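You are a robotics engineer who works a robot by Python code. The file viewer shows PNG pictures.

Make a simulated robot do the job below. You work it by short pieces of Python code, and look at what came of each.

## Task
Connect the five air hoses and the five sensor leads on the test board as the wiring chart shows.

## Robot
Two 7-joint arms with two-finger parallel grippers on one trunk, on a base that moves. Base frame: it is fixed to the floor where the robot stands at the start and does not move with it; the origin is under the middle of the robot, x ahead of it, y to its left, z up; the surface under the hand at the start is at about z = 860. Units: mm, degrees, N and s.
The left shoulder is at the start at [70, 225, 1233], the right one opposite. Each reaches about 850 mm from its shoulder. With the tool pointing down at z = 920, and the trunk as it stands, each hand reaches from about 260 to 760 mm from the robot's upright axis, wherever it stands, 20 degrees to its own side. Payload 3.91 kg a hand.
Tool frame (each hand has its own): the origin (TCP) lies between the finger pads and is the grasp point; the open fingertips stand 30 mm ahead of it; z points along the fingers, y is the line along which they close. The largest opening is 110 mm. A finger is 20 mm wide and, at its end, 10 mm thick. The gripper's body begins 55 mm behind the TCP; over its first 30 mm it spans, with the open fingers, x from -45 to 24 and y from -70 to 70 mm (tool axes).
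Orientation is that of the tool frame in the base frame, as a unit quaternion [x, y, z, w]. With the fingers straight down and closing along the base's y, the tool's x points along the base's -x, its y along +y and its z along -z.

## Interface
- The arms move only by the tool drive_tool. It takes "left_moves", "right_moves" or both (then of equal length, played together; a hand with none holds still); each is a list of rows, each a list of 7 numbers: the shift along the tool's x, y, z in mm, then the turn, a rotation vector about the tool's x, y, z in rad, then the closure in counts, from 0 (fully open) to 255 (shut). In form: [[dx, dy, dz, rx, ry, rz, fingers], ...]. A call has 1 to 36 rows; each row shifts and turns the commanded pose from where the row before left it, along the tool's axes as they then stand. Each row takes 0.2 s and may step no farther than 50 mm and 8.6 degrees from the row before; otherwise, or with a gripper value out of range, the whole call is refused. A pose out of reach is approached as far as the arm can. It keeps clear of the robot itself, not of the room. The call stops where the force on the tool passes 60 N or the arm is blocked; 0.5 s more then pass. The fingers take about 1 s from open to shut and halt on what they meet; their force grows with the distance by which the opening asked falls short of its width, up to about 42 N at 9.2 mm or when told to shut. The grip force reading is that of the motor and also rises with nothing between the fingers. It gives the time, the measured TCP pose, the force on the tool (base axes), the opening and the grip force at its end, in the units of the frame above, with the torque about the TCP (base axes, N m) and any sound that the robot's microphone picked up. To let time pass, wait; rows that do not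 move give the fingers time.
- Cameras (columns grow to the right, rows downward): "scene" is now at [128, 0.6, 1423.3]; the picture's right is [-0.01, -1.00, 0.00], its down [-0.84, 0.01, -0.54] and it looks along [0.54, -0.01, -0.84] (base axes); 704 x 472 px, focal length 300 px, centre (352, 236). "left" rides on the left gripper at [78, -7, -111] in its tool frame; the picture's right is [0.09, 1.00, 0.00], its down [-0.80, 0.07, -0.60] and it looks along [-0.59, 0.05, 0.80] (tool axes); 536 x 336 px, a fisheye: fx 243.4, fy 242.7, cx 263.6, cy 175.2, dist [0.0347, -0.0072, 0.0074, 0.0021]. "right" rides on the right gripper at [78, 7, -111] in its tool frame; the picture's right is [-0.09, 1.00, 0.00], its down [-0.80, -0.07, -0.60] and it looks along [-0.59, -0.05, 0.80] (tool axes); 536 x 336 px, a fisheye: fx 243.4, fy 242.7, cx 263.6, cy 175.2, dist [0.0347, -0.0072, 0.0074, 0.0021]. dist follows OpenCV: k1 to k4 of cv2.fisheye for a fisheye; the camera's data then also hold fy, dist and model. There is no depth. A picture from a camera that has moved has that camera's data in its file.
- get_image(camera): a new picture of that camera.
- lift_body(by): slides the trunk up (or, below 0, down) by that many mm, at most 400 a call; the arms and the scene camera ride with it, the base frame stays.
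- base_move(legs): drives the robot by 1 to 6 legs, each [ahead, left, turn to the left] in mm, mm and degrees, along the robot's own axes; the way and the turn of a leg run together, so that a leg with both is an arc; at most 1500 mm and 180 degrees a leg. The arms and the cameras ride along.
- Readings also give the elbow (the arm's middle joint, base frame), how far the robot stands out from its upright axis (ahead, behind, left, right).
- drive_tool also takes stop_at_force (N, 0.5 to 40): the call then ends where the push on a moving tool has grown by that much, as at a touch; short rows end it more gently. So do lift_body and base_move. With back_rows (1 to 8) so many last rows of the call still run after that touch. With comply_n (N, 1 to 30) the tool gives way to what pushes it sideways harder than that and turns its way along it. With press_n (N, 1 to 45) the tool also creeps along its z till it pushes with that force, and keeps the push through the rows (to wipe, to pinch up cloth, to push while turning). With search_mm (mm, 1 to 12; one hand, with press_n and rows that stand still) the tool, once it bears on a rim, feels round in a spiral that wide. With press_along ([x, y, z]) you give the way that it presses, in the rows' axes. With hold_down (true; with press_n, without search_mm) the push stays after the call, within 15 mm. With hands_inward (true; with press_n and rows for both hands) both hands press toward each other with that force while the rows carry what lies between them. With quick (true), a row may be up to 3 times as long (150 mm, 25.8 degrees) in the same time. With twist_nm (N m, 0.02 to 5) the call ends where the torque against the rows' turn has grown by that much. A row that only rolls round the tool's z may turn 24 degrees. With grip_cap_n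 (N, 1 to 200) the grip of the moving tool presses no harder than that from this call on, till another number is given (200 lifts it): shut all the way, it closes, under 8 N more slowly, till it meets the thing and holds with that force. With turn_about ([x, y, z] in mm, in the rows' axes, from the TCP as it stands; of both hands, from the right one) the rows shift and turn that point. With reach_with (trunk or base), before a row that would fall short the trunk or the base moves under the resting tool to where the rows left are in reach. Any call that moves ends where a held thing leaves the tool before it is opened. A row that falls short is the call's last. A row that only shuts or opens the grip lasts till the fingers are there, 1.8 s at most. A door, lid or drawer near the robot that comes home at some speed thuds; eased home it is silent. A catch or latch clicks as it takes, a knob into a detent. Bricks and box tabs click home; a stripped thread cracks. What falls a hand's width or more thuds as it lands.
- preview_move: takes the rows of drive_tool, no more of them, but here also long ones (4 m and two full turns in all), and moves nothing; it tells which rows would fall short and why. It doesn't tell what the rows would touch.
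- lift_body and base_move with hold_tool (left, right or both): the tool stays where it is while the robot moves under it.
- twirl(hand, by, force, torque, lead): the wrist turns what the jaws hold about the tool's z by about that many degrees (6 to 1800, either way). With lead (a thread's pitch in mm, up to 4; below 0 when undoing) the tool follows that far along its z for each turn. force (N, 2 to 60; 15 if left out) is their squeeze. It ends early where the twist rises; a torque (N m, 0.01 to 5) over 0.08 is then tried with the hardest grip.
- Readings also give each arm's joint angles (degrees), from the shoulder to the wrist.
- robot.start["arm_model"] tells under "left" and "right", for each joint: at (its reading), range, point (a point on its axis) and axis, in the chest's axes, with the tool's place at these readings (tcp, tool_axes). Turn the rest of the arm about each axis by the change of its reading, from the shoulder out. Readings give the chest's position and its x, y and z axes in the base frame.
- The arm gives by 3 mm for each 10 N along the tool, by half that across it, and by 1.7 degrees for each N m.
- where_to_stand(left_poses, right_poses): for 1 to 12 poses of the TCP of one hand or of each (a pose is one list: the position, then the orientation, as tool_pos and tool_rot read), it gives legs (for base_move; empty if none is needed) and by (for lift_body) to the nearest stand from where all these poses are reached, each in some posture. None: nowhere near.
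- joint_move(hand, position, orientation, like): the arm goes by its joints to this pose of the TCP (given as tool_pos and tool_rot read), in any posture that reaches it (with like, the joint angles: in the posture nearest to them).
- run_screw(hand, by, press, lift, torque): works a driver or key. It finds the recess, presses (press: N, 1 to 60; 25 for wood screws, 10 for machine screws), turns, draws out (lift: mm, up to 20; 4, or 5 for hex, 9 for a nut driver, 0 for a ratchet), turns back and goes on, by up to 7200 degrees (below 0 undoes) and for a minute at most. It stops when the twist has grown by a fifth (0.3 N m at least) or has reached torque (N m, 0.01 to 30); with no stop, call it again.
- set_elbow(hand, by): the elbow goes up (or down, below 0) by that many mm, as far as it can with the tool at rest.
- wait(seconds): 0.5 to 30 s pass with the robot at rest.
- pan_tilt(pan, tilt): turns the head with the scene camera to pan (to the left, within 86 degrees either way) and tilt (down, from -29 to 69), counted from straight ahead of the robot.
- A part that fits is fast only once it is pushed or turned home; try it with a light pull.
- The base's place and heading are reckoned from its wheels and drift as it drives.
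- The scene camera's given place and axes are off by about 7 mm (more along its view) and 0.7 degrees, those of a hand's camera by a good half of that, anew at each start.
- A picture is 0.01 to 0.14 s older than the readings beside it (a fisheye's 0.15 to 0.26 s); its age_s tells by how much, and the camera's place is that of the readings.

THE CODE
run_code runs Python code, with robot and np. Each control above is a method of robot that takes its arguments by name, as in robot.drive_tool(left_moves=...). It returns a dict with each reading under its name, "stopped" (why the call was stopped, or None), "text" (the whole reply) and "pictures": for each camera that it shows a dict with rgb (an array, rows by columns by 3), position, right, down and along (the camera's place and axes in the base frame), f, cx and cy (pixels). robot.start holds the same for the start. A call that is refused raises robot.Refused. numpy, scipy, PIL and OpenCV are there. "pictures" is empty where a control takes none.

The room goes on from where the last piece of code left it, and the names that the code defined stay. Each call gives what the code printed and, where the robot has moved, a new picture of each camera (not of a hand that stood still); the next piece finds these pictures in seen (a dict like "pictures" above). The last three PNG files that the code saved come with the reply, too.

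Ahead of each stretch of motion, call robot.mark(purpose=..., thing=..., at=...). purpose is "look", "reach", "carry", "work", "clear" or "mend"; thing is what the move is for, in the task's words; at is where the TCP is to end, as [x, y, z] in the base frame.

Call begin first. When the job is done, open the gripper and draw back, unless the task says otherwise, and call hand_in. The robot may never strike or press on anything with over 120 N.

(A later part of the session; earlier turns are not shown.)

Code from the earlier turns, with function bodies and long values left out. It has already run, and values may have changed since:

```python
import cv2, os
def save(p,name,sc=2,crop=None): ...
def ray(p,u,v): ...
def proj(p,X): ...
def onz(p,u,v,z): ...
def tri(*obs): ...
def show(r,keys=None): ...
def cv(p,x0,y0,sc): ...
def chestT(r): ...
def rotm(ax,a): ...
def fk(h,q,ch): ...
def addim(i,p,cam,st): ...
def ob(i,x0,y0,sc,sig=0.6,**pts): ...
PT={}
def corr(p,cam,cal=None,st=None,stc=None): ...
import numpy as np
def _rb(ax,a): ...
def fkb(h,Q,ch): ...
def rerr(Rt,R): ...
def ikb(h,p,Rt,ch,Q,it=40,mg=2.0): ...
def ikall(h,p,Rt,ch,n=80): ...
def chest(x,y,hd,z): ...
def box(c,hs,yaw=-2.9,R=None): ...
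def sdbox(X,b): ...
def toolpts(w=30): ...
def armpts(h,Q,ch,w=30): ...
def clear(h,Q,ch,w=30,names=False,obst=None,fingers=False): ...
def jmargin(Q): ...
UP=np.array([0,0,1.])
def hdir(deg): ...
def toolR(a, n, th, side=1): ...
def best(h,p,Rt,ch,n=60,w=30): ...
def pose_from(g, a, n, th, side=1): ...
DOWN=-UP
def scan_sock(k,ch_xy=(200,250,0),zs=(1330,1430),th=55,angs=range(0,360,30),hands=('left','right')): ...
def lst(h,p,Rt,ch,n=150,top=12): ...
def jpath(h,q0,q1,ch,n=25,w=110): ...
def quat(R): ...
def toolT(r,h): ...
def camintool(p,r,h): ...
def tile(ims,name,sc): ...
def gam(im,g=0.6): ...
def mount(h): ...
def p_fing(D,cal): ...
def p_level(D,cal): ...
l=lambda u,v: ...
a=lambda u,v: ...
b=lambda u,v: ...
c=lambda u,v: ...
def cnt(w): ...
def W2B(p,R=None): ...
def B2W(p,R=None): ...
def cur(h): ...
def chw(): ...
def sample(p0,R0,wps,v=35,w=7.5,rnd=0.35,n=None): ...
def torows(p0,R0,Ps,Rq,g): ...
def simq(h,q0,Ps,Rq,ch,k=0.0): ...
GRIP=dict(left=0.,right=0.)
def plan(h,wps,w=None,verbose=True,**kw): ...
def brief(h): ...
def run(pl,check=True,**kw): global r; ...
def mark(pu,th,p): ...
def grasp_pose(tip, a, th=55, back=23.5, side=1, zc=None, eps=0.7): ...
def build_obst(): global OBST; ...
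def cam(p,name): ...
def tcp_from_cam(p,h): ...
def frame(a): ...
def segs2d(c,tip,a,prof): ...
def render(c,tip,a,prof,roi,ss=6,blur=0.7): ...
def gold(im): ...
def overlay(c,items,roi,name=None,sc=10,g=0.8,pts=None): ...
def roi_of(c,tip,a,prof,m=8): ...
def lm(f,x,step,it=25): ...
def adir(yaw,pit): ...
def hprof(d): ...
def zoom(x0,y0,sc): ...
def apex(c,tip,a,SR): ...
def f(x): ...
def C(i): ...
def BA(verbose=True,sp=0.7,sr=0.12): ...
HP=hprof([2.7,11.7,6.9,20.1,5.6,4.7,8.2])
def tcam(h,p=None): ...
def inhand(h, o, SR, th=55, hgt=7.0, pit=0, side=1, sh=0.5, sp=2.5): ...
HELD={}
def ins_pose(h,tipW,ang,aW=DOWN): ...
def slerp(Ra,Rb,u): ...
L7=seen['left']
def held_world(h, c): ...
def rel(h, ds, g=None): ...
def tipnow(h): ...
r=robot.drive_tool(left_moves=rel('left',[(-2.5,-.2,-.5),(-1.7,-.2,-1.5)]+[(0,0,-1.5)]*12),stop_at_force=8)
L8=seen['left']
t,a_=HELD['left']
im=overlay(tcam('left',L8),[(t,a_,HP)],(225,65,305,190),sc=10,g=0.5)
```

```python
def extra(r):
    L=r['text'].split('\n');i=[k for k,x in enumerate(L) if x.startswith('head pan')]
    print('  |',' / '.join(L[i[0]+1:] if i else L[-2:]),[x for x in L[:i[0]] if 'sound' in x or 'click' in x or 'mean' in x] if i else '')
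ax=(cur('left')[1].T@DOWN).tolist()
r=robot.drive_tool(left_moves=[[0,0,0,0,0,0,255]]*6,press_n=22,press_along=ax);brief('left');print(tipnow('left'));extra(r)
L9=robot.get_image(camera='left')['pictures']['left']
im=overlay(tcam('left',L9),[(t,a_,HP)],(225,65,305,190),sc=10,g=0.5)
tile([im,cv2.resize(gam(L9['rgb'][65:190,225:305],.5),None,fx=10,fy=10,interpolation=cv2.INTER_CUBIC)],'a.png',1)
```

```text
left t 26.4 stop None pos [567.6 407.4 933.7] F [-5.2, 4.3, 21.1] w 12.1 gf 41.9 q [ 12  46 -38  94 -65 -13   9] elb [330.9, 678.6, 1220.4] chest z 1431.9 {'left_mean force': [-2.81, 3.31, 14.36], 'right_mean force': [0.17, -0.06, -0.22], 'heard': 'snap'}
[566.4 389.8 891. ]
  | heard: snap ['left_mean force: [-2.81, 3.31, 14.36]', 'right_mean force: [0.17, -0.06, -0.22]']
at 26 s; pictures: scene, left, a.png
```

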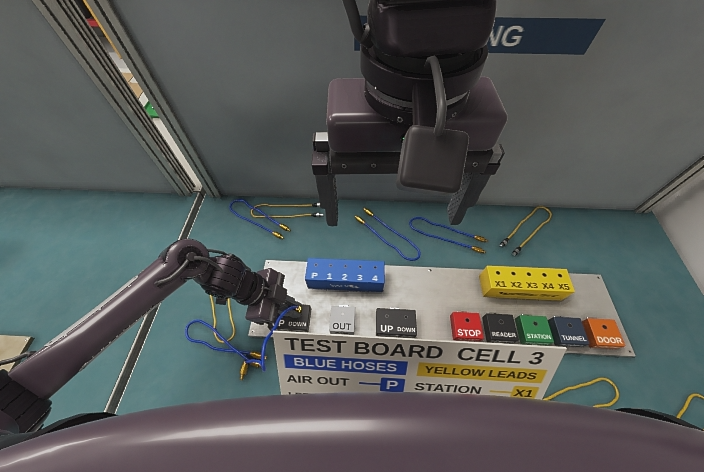

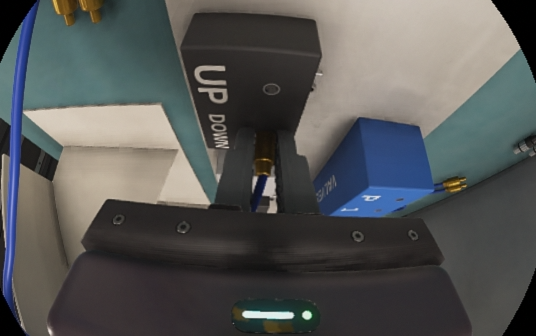

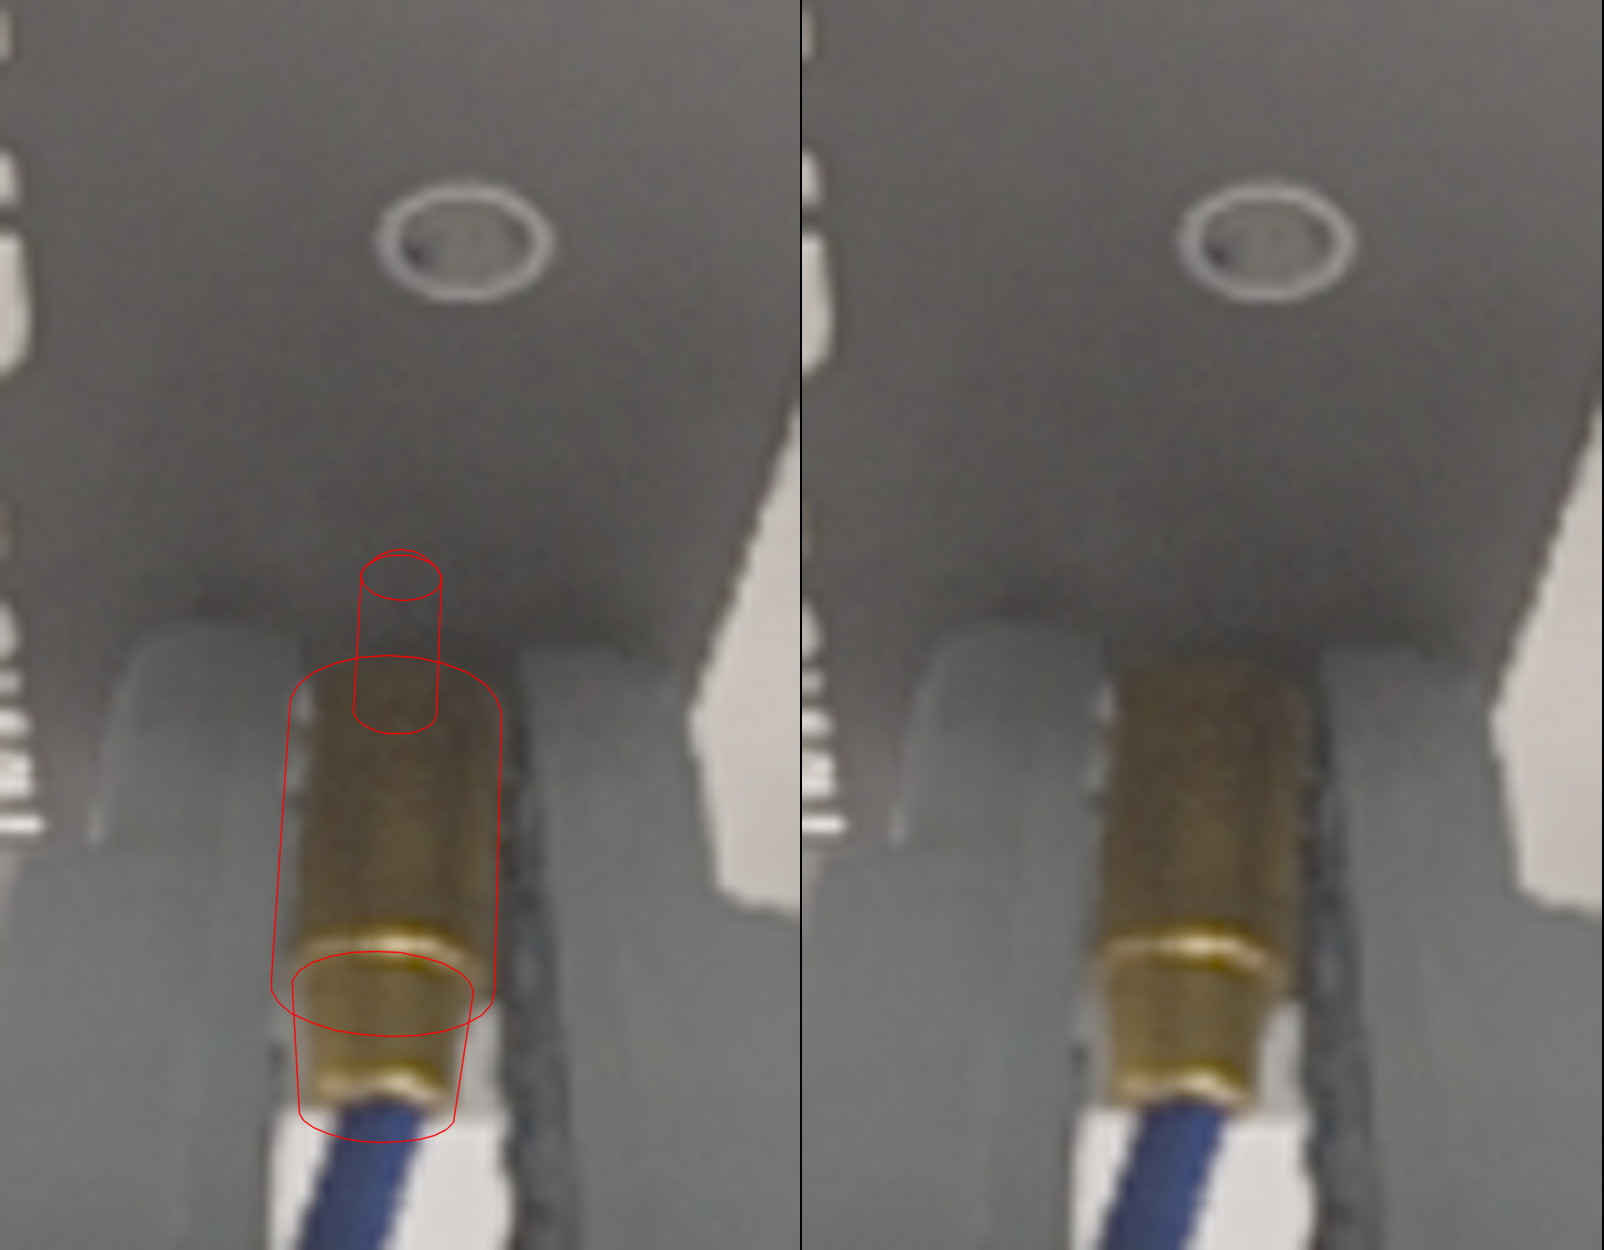

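```python
r=robot.get_image(camera='scene') if False else r
r=robot.drive_tool(left_moves=rel('left',[(0,0,.8)]*4+[(0,0,0)]*2));brief('left');print(tipnow('left'));extra(r)
S9=robot.get_image(camera='scene')['pictures']['scene'];R9=robot.get_image(camera='right')['pictures']['right']
save(S9,'a.png',8,(170,270,330,400));save(R9,'b.png',8,(310,0,470,130))
```

```text
left t 27.7 stop None pos [567.6 407.1 933.8] F [-2.9, 4.1, 14.1] w 12.1 gf 42.1 q [ 12  46 -38  95 -65 -14  10] elb [330.9, 678.6, 1220.4] chest z 1431.1 {'left_mean force': [-3.35, 4.74, 14.14], 'right_mean force': [-0.13, 0.08, 0.14]}
[566.5 389.8 891. ]
  |  ['left_mean force: [-3.35, 4.74, 14.14]', 'right_mean force: [-0.13, 0.08, 0.14]']
at 28 s; pictures: scene, a.png, b.png
```

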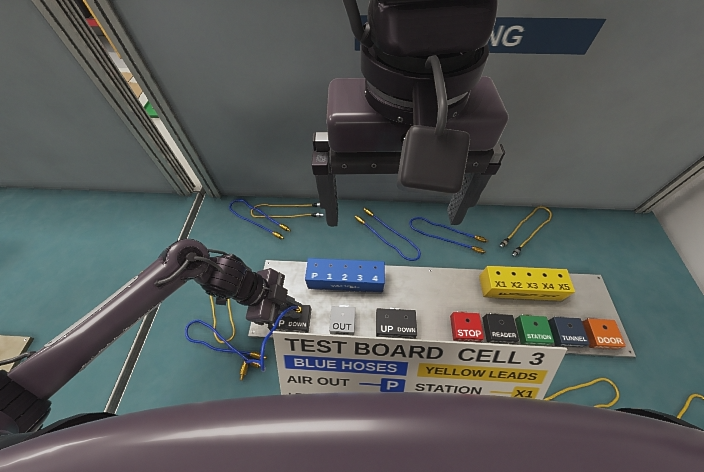

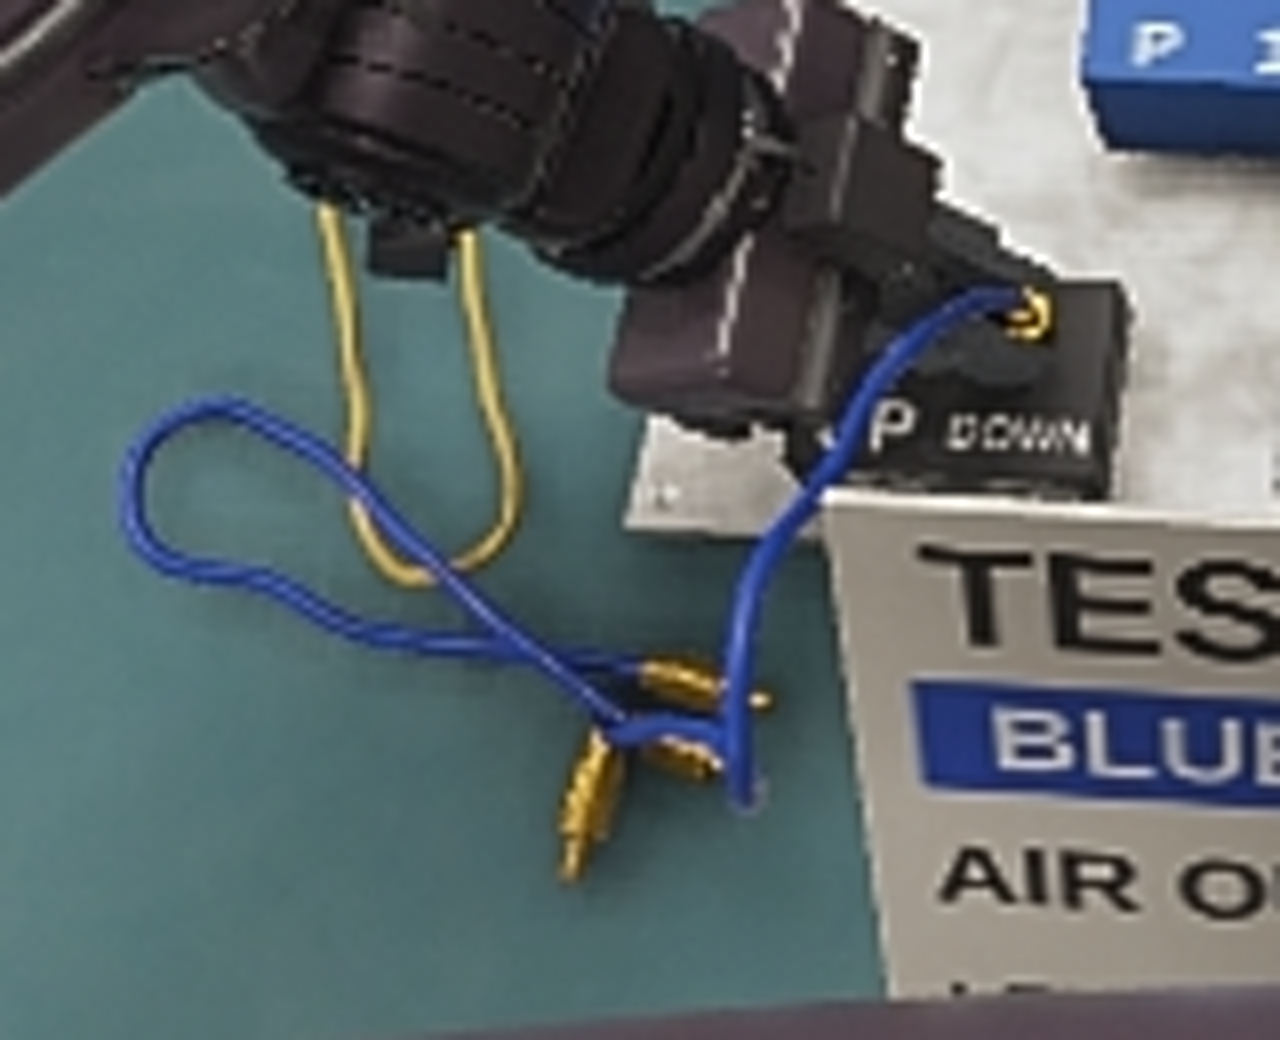

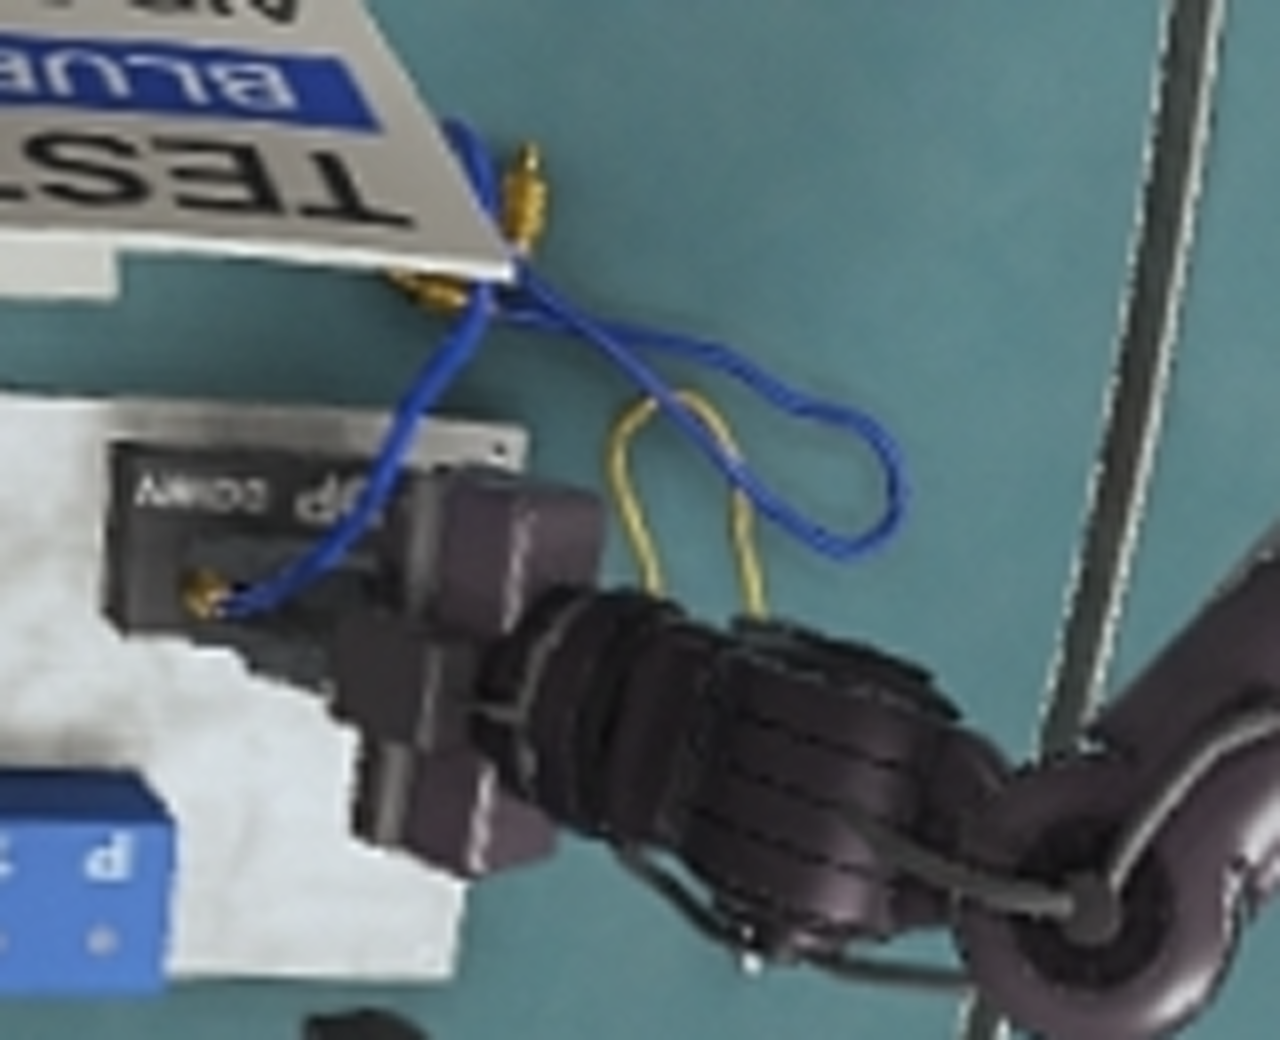

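```python
r=robot.drive_tool(left_moves=rel('left',[(-.3,.3,2.5),(-.2,.3,2.5),(-.1,.2,2.0),(0,0,1.2),(0,0,0),(0,0,0)]));brief('left');print(tipnow('left'));extra(r)
cs,cr=cam(S9,'scene'),cam(R9,'right')
zs_=zoom(170,270,8);zr=zoom(310,0,8)
def T2(a,b): return tri((cs,*zs_(a)[0]),(cr,*zr(b)[0]))
print('tip',T2((568,882),(531,145)),'tail',T2((602,733),(520,255)),'bend',T2((745,808),(455,120)))
print('h2 tip',T2((772,700),(388,272)),'h2 tail',T2((642,668),(470,303)),'h2 bend',T2((128,500),(900,490)))
```

```text
left t 29.0 stop None pos [567.  406.8 933.1] F [-0.1, 0.2, -8.6] w 12.1 gf 41.7 q [ 12  46 -38  96 -65 -15  11] elb [332.1, 683.6, 1221.2] chest z 1430.3 {'left_mean force': [0.0, -0.12, -7.43], 'right_mean force': [0.25, -0.3, -0.16]}
[565.9 390.  890.1]
  |  ['left_mean force: [0.0, -0.12, -7.43]', 'right_mean force: [0.25, -0.3, -0.16]']
tip (array([421.9, 513. , 869.6]), [0.7, 0.7]) tail (array([459.6, 507.3, 877.6]), [0.1, 0.1]) bend (array([ 417.4,  421.8, 1026.5]), [0.9, 0.9])
h2 tip (array([466.7, 457. , 886.8]), [0.3, 0.3]) h2 tail (array([481.2, 505.5, 847.9]), [3.6, 3.6]) h2 bend (array([531.8, 671.8, 867.3]), [1.8, 1.8])
at 29 s; pictures: scene
```

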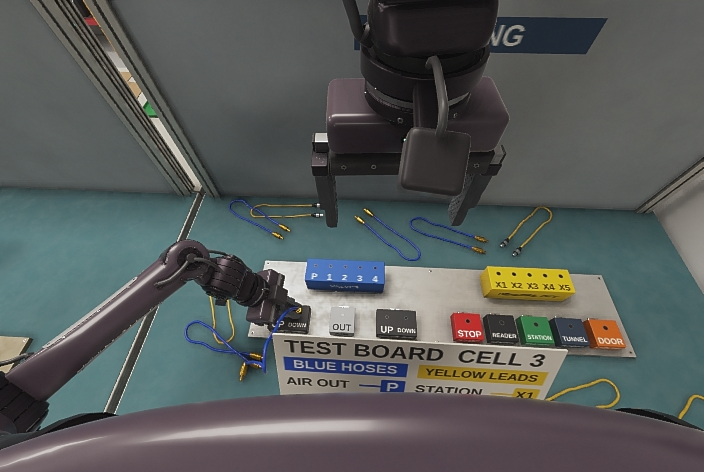

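```python
ch=chw()
for th in(55,45,35):
  for yaw in(172,200):
    pg,Rg=grasp_pose([422,513,867],hdir(yaw),th=th,back=24);print(th,yaw,pg);lst('left',pg,Rg,ch,top=5)
```

```text
55 172 [464.4 507.  886.1]
[  67  -15  139   61   63   50 -140] cl -12 A jm 7 elbow [ 533  409 1300]
[  64   14 -139   55  -78   41  117] cl -12 A jm 6 elbow [ 529  534 1288]
[  59  -18  123   53   80   39 -128] cl -12 A jm 4 elbow [ 515  400 1272]
55 200 [462.3 527.7 886.1]
[  63   29 -133   57  -69   49  131] cl 12 board jm 14 elbow [ 504  609 1296]
[  63    2  142   51   80   42 -119] cl 12 board jm 4 elbow [ 530  497 1280]
[  56   30 -118   50  -82   39  121] cl 12 board jm 2 elbow [ 488  611 1273]
45 172 [459.8 507.7 889. ]
[  68   26 -131   73  -71   24  128] cl 0 A jm 13 elbow [ 521  593 1315]
[  60   30 -116   69  -81   14  122] cl 0 A jm 3 elbow [ 500  609 1289]
[  76  -20  145   79   46   38 -156] cl 0 A jm 2 elbow [ 542  381 1343]
45 200 [457.8 526.  889. ]
[  65   41 -124   74  -64   31  140] cl 23 A jm 19 elbow [ 480  659 1319]
[  67  -11  132   71   73   24 -130] cl 23 A jm 10 elbow [ 540  434 1303]
[  56   43 -108   70  -74   23  133] cl 23 A jm 9 elbow [ 459  666 1296]
[  73   37 -140   77  -50   38  149] cl 23 A jm 6 elbow [ 503  644 1344]
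35 172 [454.7 508.4 891. ]
[  68   37 -124   86  -68    9  131] cl 16 A jm 16 elbow [ 497  641 1324]
[  58   40 -108   83  -77    0  126] cl 16 A jm 7 elbow [ 470  654 1296]
[  78   29 -143   89  -53   18  140] cl 16 A jm 4 elbow [ 528  611 1359]
35 200 [453.  524.3 891. ]
[  67   49 -123   87  -58   17  146] cl 26 A jm 24 elbow [ 459  689 1337]
[  56   51 -106   85  -67   10  141] cl 26 A jm 17 elbow [ 434  697 1312]
[  76  -14  140   87   57   17 -142] cl 26 A jm 7 elbow [ 551  413 1343]
[ 42  52 -85  82 -77   2 136] cl 26 A jm 7 elbow [ 406  699 1283]
[  78   43 -141   89  -44   23  154] cl 26 A jm 5 elbow [ 490  669 1365]
at 29 s; pictures: none, as the robot has not moved
```

```python
p0,R0=cur('left');Rv=rotm(UP,np.radians(-25))@R0
mark('clear','air hose 1 in LEFT DOWN',[600,545,1000])
r=robot.drive_tool(left_moves=[[0,0,0,0,0,0,cnt(26)]]);GRIP['left']=cnt(26)
p0,R0=cur('left')
pl=plan('left',[(p0-45*R0[:,2],R0),(np.array([600,545,1000.]),Rv)],v=35)
run(pl)
```

```text
plan 7 rows ok True clear 82 A@0 jm 1 qend [ 41  58 -57  80 -83   8 -15]
left t 33.4 stop None pos [ 601.7  545.8 1002. ] F [0.1, -0.6, -0.1] w 26.3 gf 0.1 q [ 42  58 -58  81 -83   9 -15] elb [392.6, 724.2, 1311.9] chest z 1430.5 {}
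  err [1.7 0.8 2. ] rot [-0.4  0.2 -0.2]
at 33 s; pictures: scene, left
```

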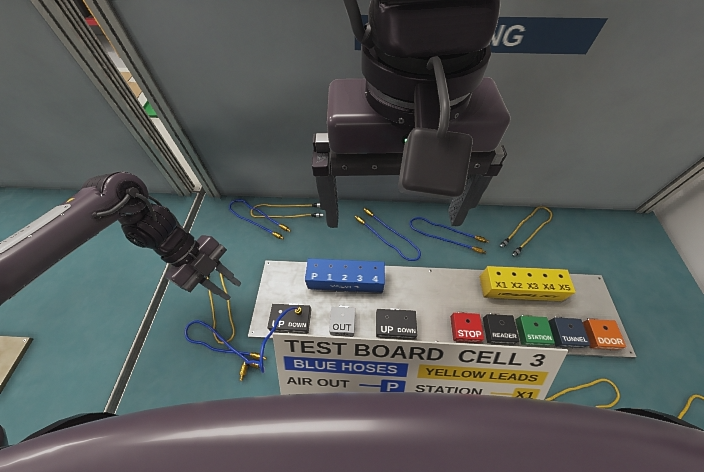

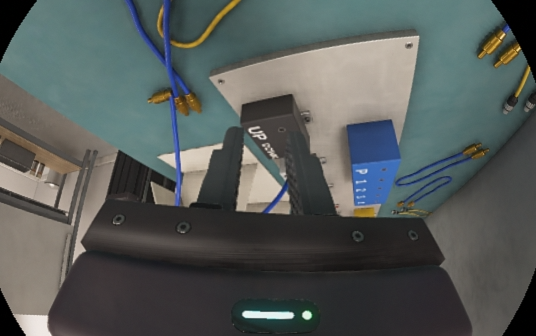

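```python
L10,S10=seen['left'],seen['scene'];R10=robot.get_image(camera='right')['pictures']['right']
save(gam(L10['rgb'],.8),'a.png',9,(115,30,245,160));save(S10,'b.png',10,(200,290,320,395));save(R10,'c.png',12,(325,0,425,90))
```

```text
at 33 s; pictures: a.png, b.png, c.png
```

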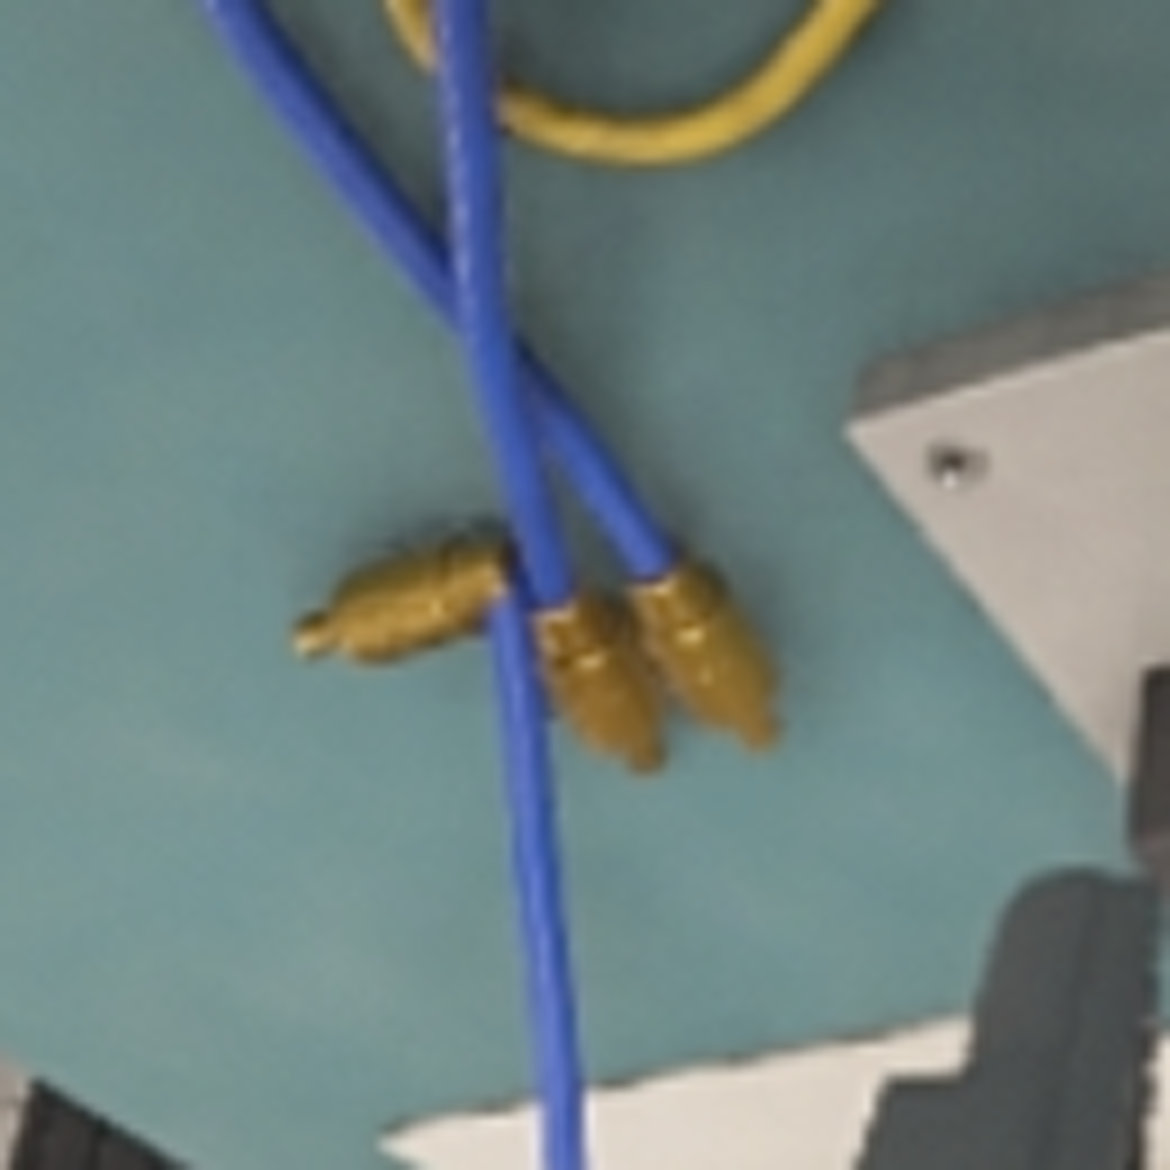

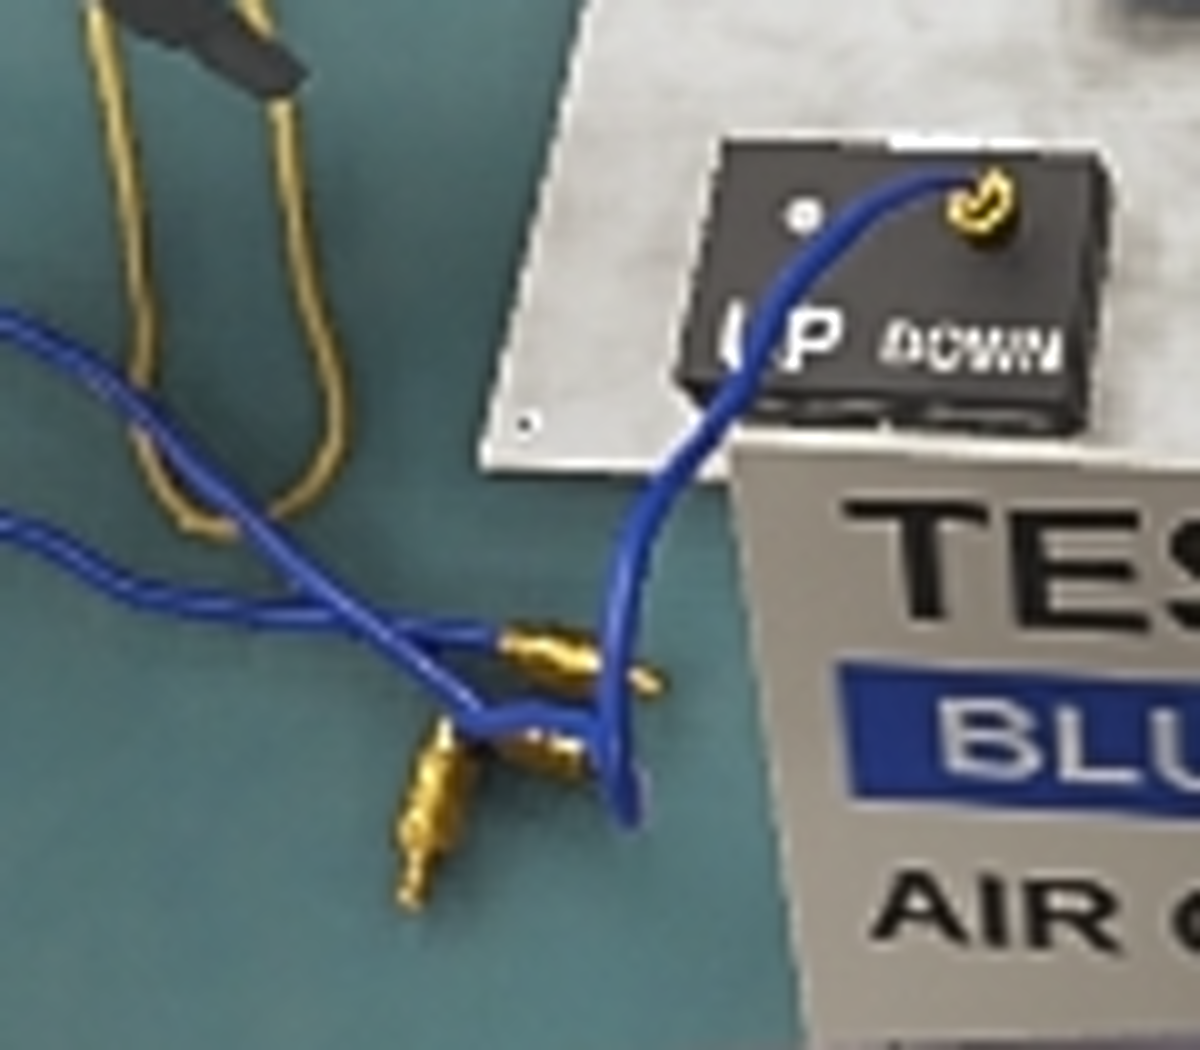

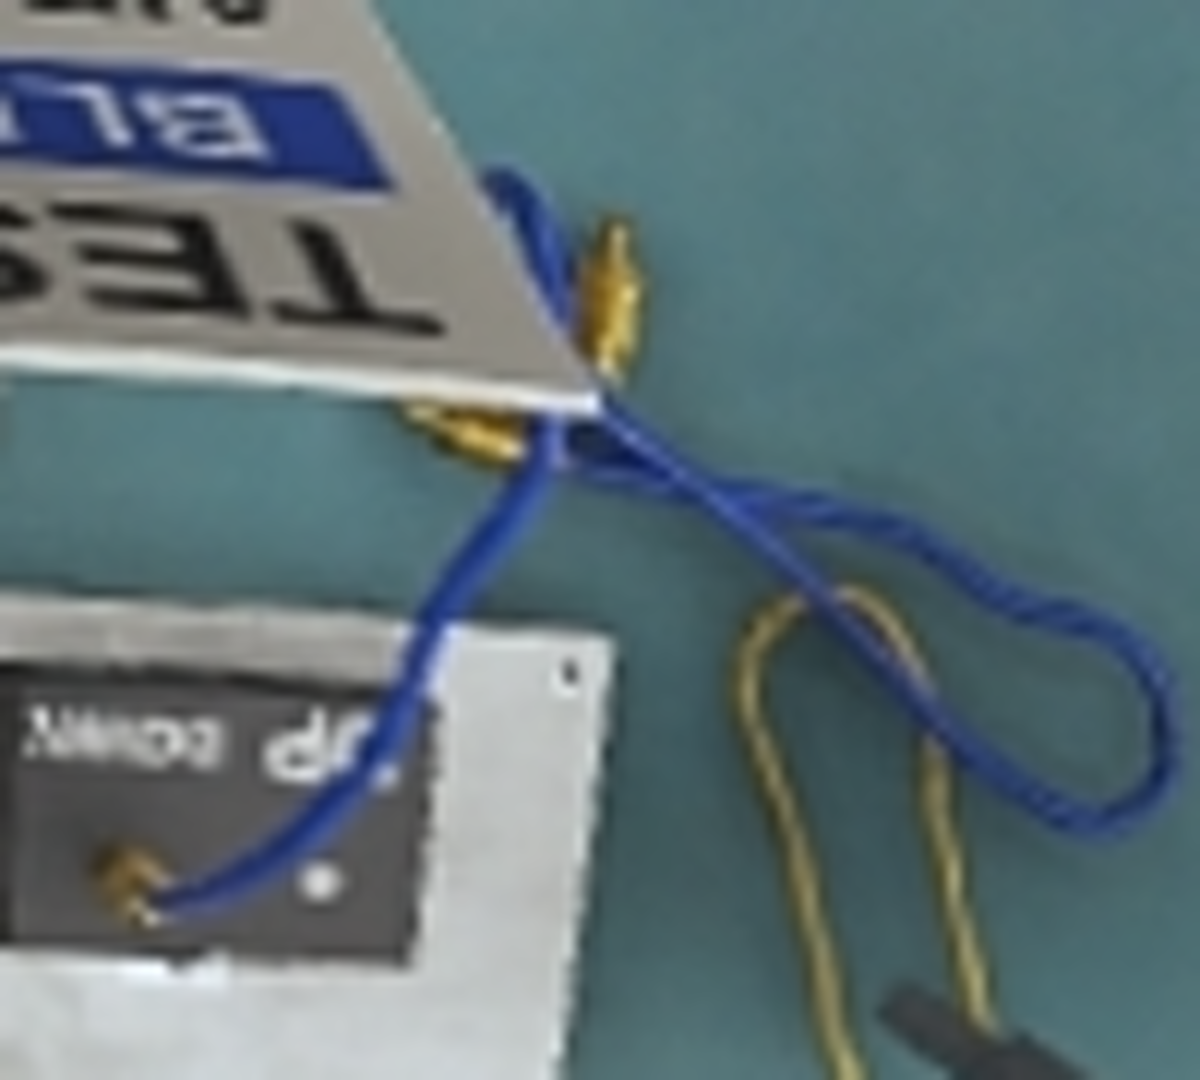

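```python
cl_,cs,cr=cam(L10,'left'),cam(S10,'scene'),cam(R10,'right')
zl,zs_,zr=zoom(115,30,9),zoom(200,290,10),zoom(325,0,12)
def T3(a=None,b=None,c=None):
    o=[(cc,*z(x)[0]) for cc,z,x in((cl_,zl,a),(cs,zs_,b),(cr,zr,c)) if x];return tri(*o)
print('X tip',T3((298,643),(408,905),(618,218)),'tail',T3((505,570),(452,722),(605,385)))
print('2a tip',T3((767,742),(662,685),(395,405)),'tail',T3((652,582),(503,640),(525,452)))
print('2b tip',onz(cl_,*zl((650,765))[0],866),'tail',T3((553,608),(497,738)),onz(cl_,*zl((553,608))[0],872))
print('corner',T3((846,431),(482,468),(614,640)),PT['bFL'])
def curve3(cA,ptsA,cB,ptsB):
    # for each point of A the nearest ray on the polyline B
    B=np.concatenate([np.linspace(ptsB[i],ptsB[i+1],40) for i in range(len(ptsB)-1)]);out=[]
    for pa in ptsA:
        res=[tri((cA,*pa),(cB,*pb)) for pb in B];j=int(np.argmin([x[1][0] for x in res]));out.append((res[j][0],res[j][1][0]))
    return out
for X,e in curve3(cl_,zl((512,620),(520,750),(540,900),(562,1150)),cs,zs_((480,722),(530,712),(595,722),(620,760),(628,820))): print(X,e)
```

```text
X tip (array([422.7, 513.5, 866.1]), [1.4, 0.3, 1.5]) tail (array([461.4, 510.7, 866.5]), [1.1, 0.5, 0.9])
2a tip (array([468.8, 462. , 864.8]), [1.1, 1.5, 1.8]) tail (array([478.2, 497.8, 865.2]), [2.5, 4.8, 6.0])
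2b tip [449.2 466.9 866. ] tail (array([458.7, 500.3, 864.3]), [0.1, 0.1]) [466.6 506.5 872. ]
corner (array([519.5, 513.4, 869.8]), [0.8, 0.3, 0.7]) [519.9 515.5 868.9]
[459.8 504.6 870.4] 2.1
[458.  497.9 886.8] 0.4
[456.3 487.2 903.6] 0.0
[452.1 470.1 931.7] 0.0
at 33 s; pictures: none, as the robot has not moved
```

```python
ch=chw()
legp=np.array([455.,481,914]);lega=np.array([456.3,487.2,903.6])-np.array([452.1,470.1,931.7]);lega/=np.linalg.norm(lega);print(lega)
def frame_n(a,nh):
    n=np.asarray(nh,float)-a*(np.asarray(nh,float)@a);return n/np.linalg.norm(n)
Rl=toolR(lega,frame_n(lega,hdir(88)),20);pl_=legp-Rl@np.array([0,0,21.]);print(pl_,Rl[:,2])
lst('left',pl_,Rl,ch,top=5)
print('handover left')
for pos in([660,380,1075],[700,400,1075],[640,420,1075]):
  for ang in(90,110):
    a_=adir(ang+180,-80);Rh=toolR(a_,frame_n(a_,hdir(ang)),20);ph=np.array(pos)-Rh@np.array([0,0,21.]);print(pos,ang);lst('left',ph,Rh,ch,top=3)
print('right')
for pos in([660,370,1005],[700,390,1005]):
  for ang in(270,290):
    p_,R_=pose_from(np.array(pos,float),DOWN,hdir(ang),45);print(pos,ang);lst('right',p_,R_,ch,top=3)
for ang in(270,290,310):
    p_,R_=pose_from(PT['V1']+[0,0,14],DOWN,hdir(ang),45);print('V1',ang);lst('right',p_,R_,ch,top=3)
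```

```text
[ 0.1  0.5 -0.8]
[453.4 494.2 930.3] [ 0.1 -0.6 -0.8]
[-29  67 -18 108 -41   6  -4] cl 82 table jm 36 elbow [ 227  749 1314]
[-19  74 -34 109 -32   9   1] cl 82 table jm 35 elbow [ 255  761 1338]
[ -2  79 -55 109 -25  11   5] cl 82 table jm 34 elbow [ 278  766 1354]
[ 22  80 -82 109 -20  12   8] cl 82 table jm 34 elbow [ 298  767 1367]
[ 36  80 -98 109 -17  12   9] cl 82 table jm 34 elbow [ 308  767 1372]
handover left
[660, 380, 1075] 90
[ 51  59 -86  84 -19  57  37] cl 120 board jm 57 elbow [ 404  721 1322]
[ 41  57 -70  82 -36  55  26] cl 120 board jm 48 elbow [ 394  715 1299]
[  61   59 -103   85   -2   58   48] cl 120 board jm 43 elbow [ 417  721 1342]
[660, 380, 1075] 110
[  2  52 -26  97 -36  33  26] cl 106 A jm 47 elbow [ 293  707 1240]
[ 11  61 -44  98 -19  36  36] cl 106 A jm 45 elbow [ 314  731 1279]
[ 47  67 -95  99  11  37  53] cl 106 A jm 45 elbow [ 366  744 1337]
[700, 400, 1075] 90
[ 53  53 -85  73 -27  63  33] cl 125 board jm 51 elbow [ 427  704 1316]
[  63   54 -104   74    0   64   52] cl 125 board jm 43 elbow [ 438  707 1338]
[ 48  51 -73  70 -43  61  21] cl 125 board jm 41 elbow [ 425  696 1299]
[700, 400, 1075] 110
[ 21  59 -51  90 -20  41  38] cl 122 board jm 54 elbow [ 342  725 1280]
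[ 31  63 -67  90  -8  42  46] cl 122 board jm 53 elbow [ 357  733 1303]
[ 45  64 -86  90   5  42  54] cl 122 board jm 53 elbow [ 375  736 1325]
[640, 420, 1075] 90
[ 44  63 -78  84 -29  61  29] cl 128 table jm 54 elbow [ 379  734 1324]
[ 55  65 -95  86 -12  62  40] cl 128 table jm 51 elbow [ 389  737 1344]
[ 35  60 -62  82 -45  58  18] cl 128 table jm 38 elbow [ 372  726 1301]
[640, 420, 1075] 110
[ -5  59 -23  98 -33  39  27] cl 126 board jm 46 elbow [ 275  727 1267]
[  5  67 -42  99 -15  42  37] cl 126 board jm 44 elbow [ 296  746 1304]
[ 45  73 -95  99  13  42  53] cl 126 board jm 44 elbow [ 344  756 1353]
right
[660, 370, 1005] 270
[ 61  23 -92  83 -37   4  50] cl 84 man jm 45 elbow [ 519  -73 1293]
[  73   21 -109   84  -24    9   61] cl 84 man jm 37 elbow [ 542  -65 1340]
[ 51  22 -77  81 -47  -2  40] cl 48 chart jm 37 elbow [ 496  -68 1255]
[660, 370, 1005] 290
[ 69  13 -98  66 -46  24  34] cl 86 man jm 36 elbow [ 545  -24 1319]
[  78   12 -116   70  -27   31   49] cl 86 man jm 31 elbow [ 559  -19 1360]
[ 61  12 -82  62 -58  16  24] cl 86 man jm 25 elbow [ 531  -19 1287]
[700, 390, 1005] 270
[ 64  15 -93  71 -37   9  49] cl 84 man jm 38 elbow [ 535  -35 1302]
[  73   14 -109   73  -25   15   61] cl 84 man jm 37 elbow [ 552  -30 1340]
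[ 55  14 -77  68 -48   2  38] cl 67 chart jm 36 elbow [ 515  -30 1265]
[700, 390, 1005] 290
[  74    4 -108   52  -39   36   39] cl 88 self jm 26 elbow [ 557   25 1340]
[  79    3 -122   56  -22   40   54] cl 90 self jm 25 elbow [ 564   27 1364]
[ 67   2 -92  46 -55  28  24] cl 80 self jm 25 elbow [ 547   33 1313]
V1 270
[ 58  25 -94  73 -33  12  41] cl 30 man jm 48 elbow [ 506  -84 1279]
[ 49  24 -78  71 -44   6  31] cl 30 man jm 40 elbow [ 484  -79 1247]
[  67   24 -110   75  -21   16   52] cl 30 man jm 37 elbow [ 526  -78 1312]
V1 290
[  67   13 -106   55  -40   34   29] cl 43 man jm 36 elbow [ 540  -24 1308]
[ 59  12 -87  49 -57  24  12] cl 43 man jm 26 elbow [ 525  -16 1277]
[  73   12 -120   59  -24   38   42] cl 43 man jm 26 elbow [ 550  -22 1332]
V1 310
[  70   -6 -129   30  -38   63   20] cl 51 man jm 17 elbow [ 545   71 1318]
[  73   -4 -135   37  -23   63   33] cl 51 man jm 12 elbow [ 551   58 1329]
[ 48 -14  27  12 -52 -85 -80] cl 38 self jm 9 elbow [ 500   87 1247]
at 33 s; pictures: none, as the robot has not moved
```

```python
mark('reach','air hose 1, behind its free plug',pl_)
pl=plan('left',[(pl_-55*Rl[:,2]+[15,10,0],Rl),(pl_,Rl)],v=35)
if run(pl):
    r=robot.drive_tool(left_moves=[[0,0,0,0,0,0,cnt(1.5)]]);GRIP['left']=cnt(1.5);brief('left')
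```

```text
plan 8 rows ok True clear 82 table@7 jm 5 qend [  1  79 -59 109 -24  11   5]
left t 36.0 stop None pos [453.8 493.8 930. ] F [0.8, -0.2, -0.4] w 26.3 gf 0.1 q [  7  80 -66 109 -22  10   6] elb [285.8, 768.2, 1359.9] chest z 1431.8 {}
  err [ 0.4 -0.4 -0.3] rot [ 0.3 -0.4  0.1]
left t 37.0 stop None pos [453.2 493.  929.1] F [0.2, -1.0, -0.5] w 4.9 gf 42.6 q [  7  80 -66 109 -22  11   6] elb [285.8, 768.2, 1359.9] chest z 1431.8 {'left_mean force': [-0.02, -0.01, -0.07], 'right_mean force': [0.26, 0.12, -0.12]}
at 37 s; pictures: scene, left
```

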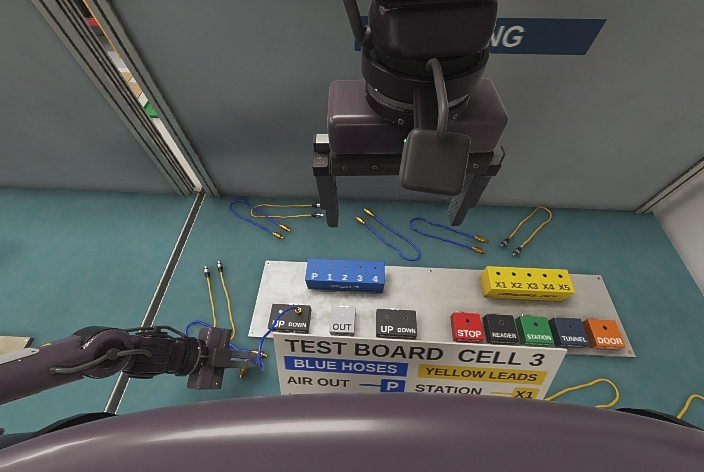

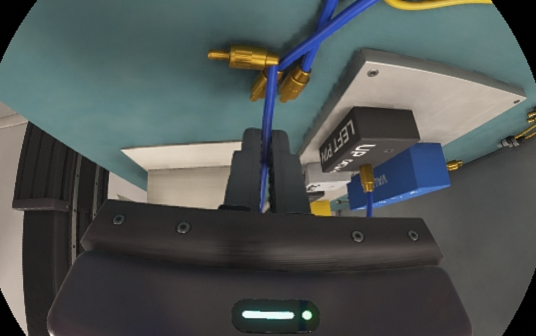

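```python
L11=seen['left'];save(gam(L11['rgb'],.8),'a.png',9,(195,0,355,140))
```

```text
at 37 s; pictures: a.png
```

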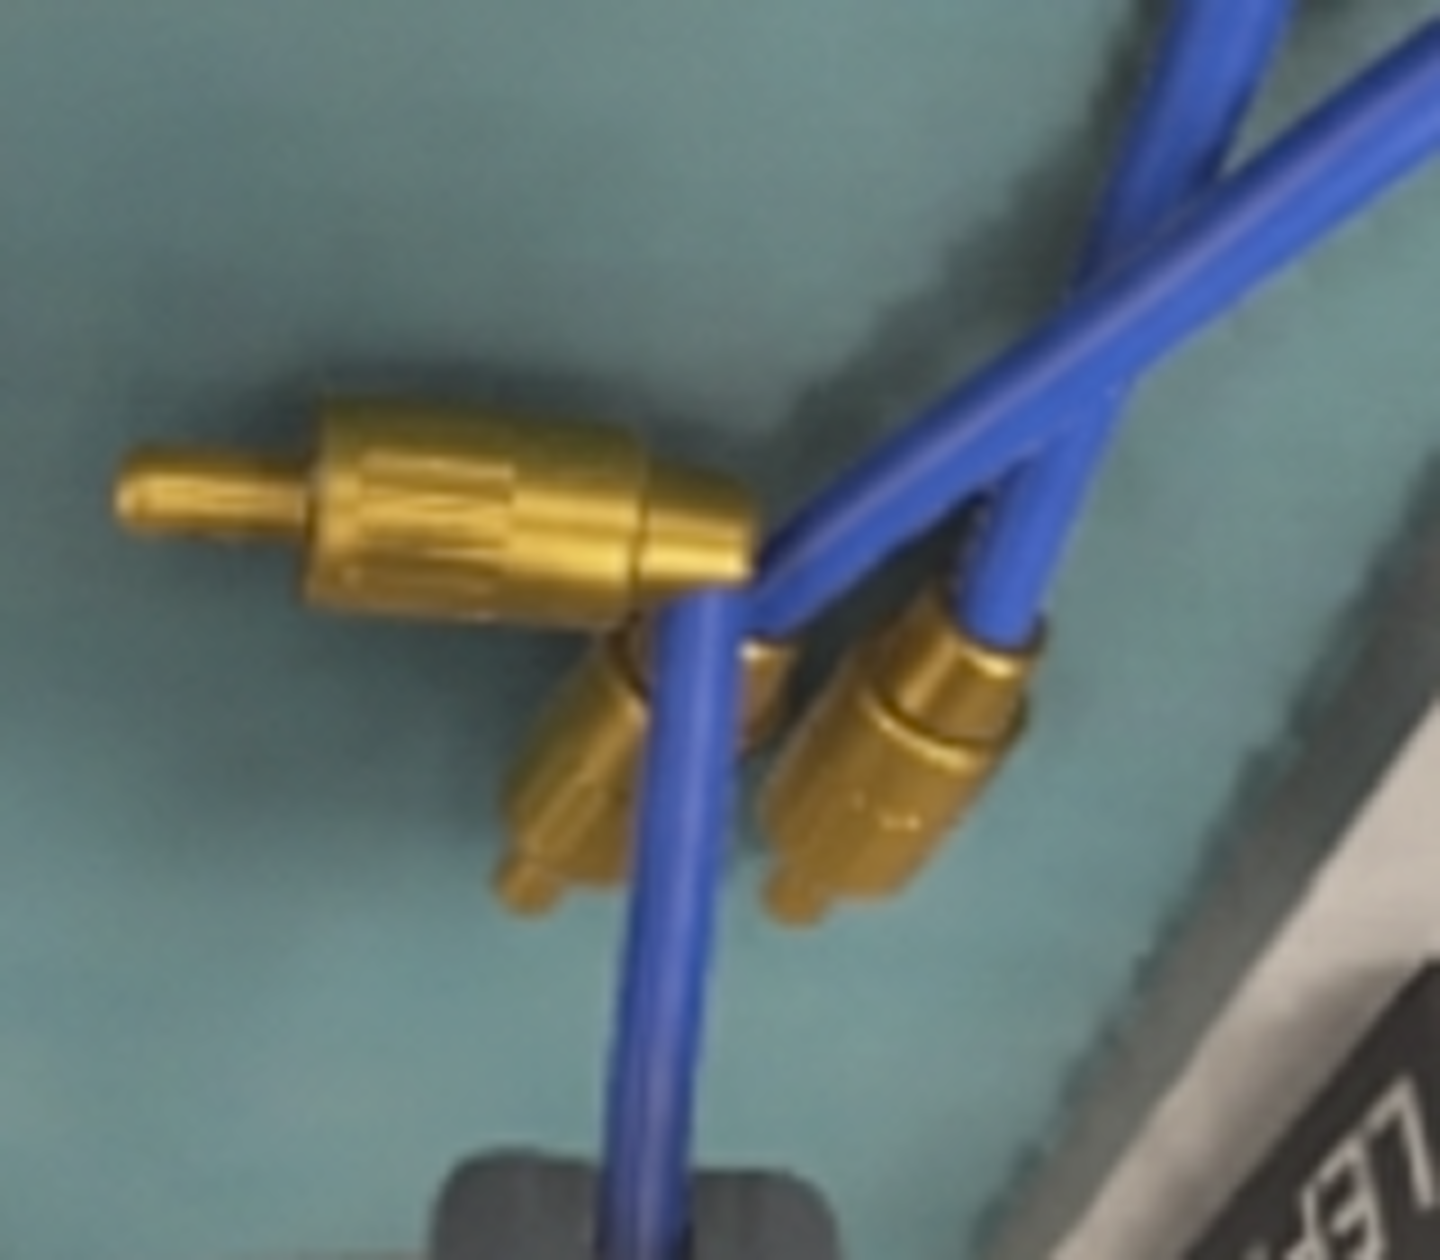

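```python
p0,R0=cur('left')
a_=adir(270,-85);Rh=toolR(a_,frame_n(a_,hdir(90)),20);ph=np.array([680,420,1045.])-Rh@np.array([0,0,21.])
pl=plan('left',[(p0+[0,5,75],R0),(np.array([570,500,1040.]),slerp(R0,Rh,.5)),(ph,Rh)],v=28)
mark('carry','air hose 1, free end, to the right hand',ph)
if pl['ok']: run(pl)
```

```text
plan 14 rows ok True clear 93 table@0 jm 25 qend [ 42  50 -63  66 -59  54   7]
left t 41.2 stop None pos [ 681.1  441.  1050.9] F [0.1, 0.1, 0.2] w 4.9 gf 42.1 q [ 41  50 -62  67 -59  53   7] elb [409.8, 696.5, 1284.9] chest z 1431.6 {}
  err [1.1 0.7 0.5] rot [0.1 0.  0.1]
at 42 s; pictures: scene, left
```

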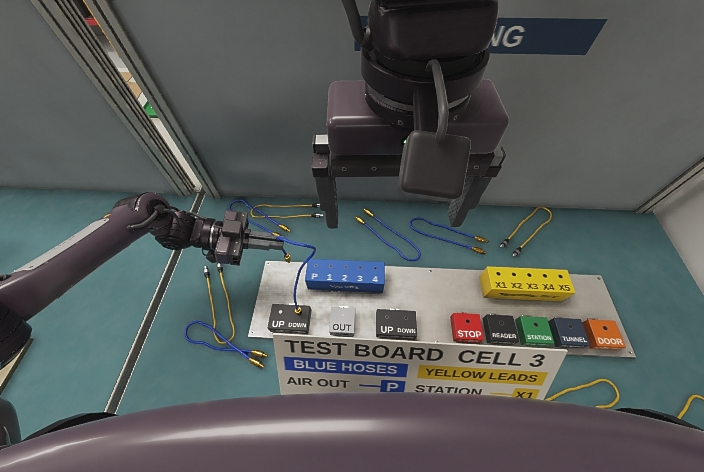

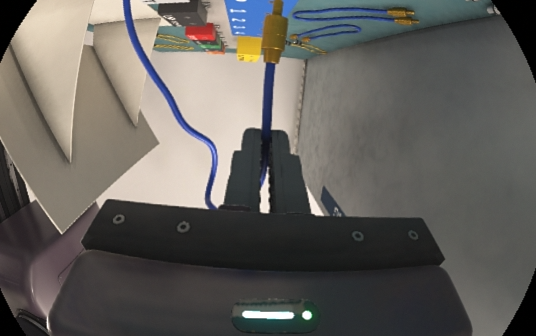

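```python
robot.wait(seconds=1.0)
L12=robot.get_image(camera='left')['pictures']['left'];S12=robot.get_image(camera='scene')['pictures']['scene'];R12=robot.get_image(camera='right')['pictures']['right']
tile([gam(seen['left']['rgb'][0:80,250:300],.7),gam(L12['rgb'][0:80,250:300],.7)],'a.png',12)
save(S12,'b.png',10,(240,215,350,335));save(R12,'c.png',8,(270,40,420,190))
```

```text
at 44 s; pictures: scene, a.png, b.png, c.png
```

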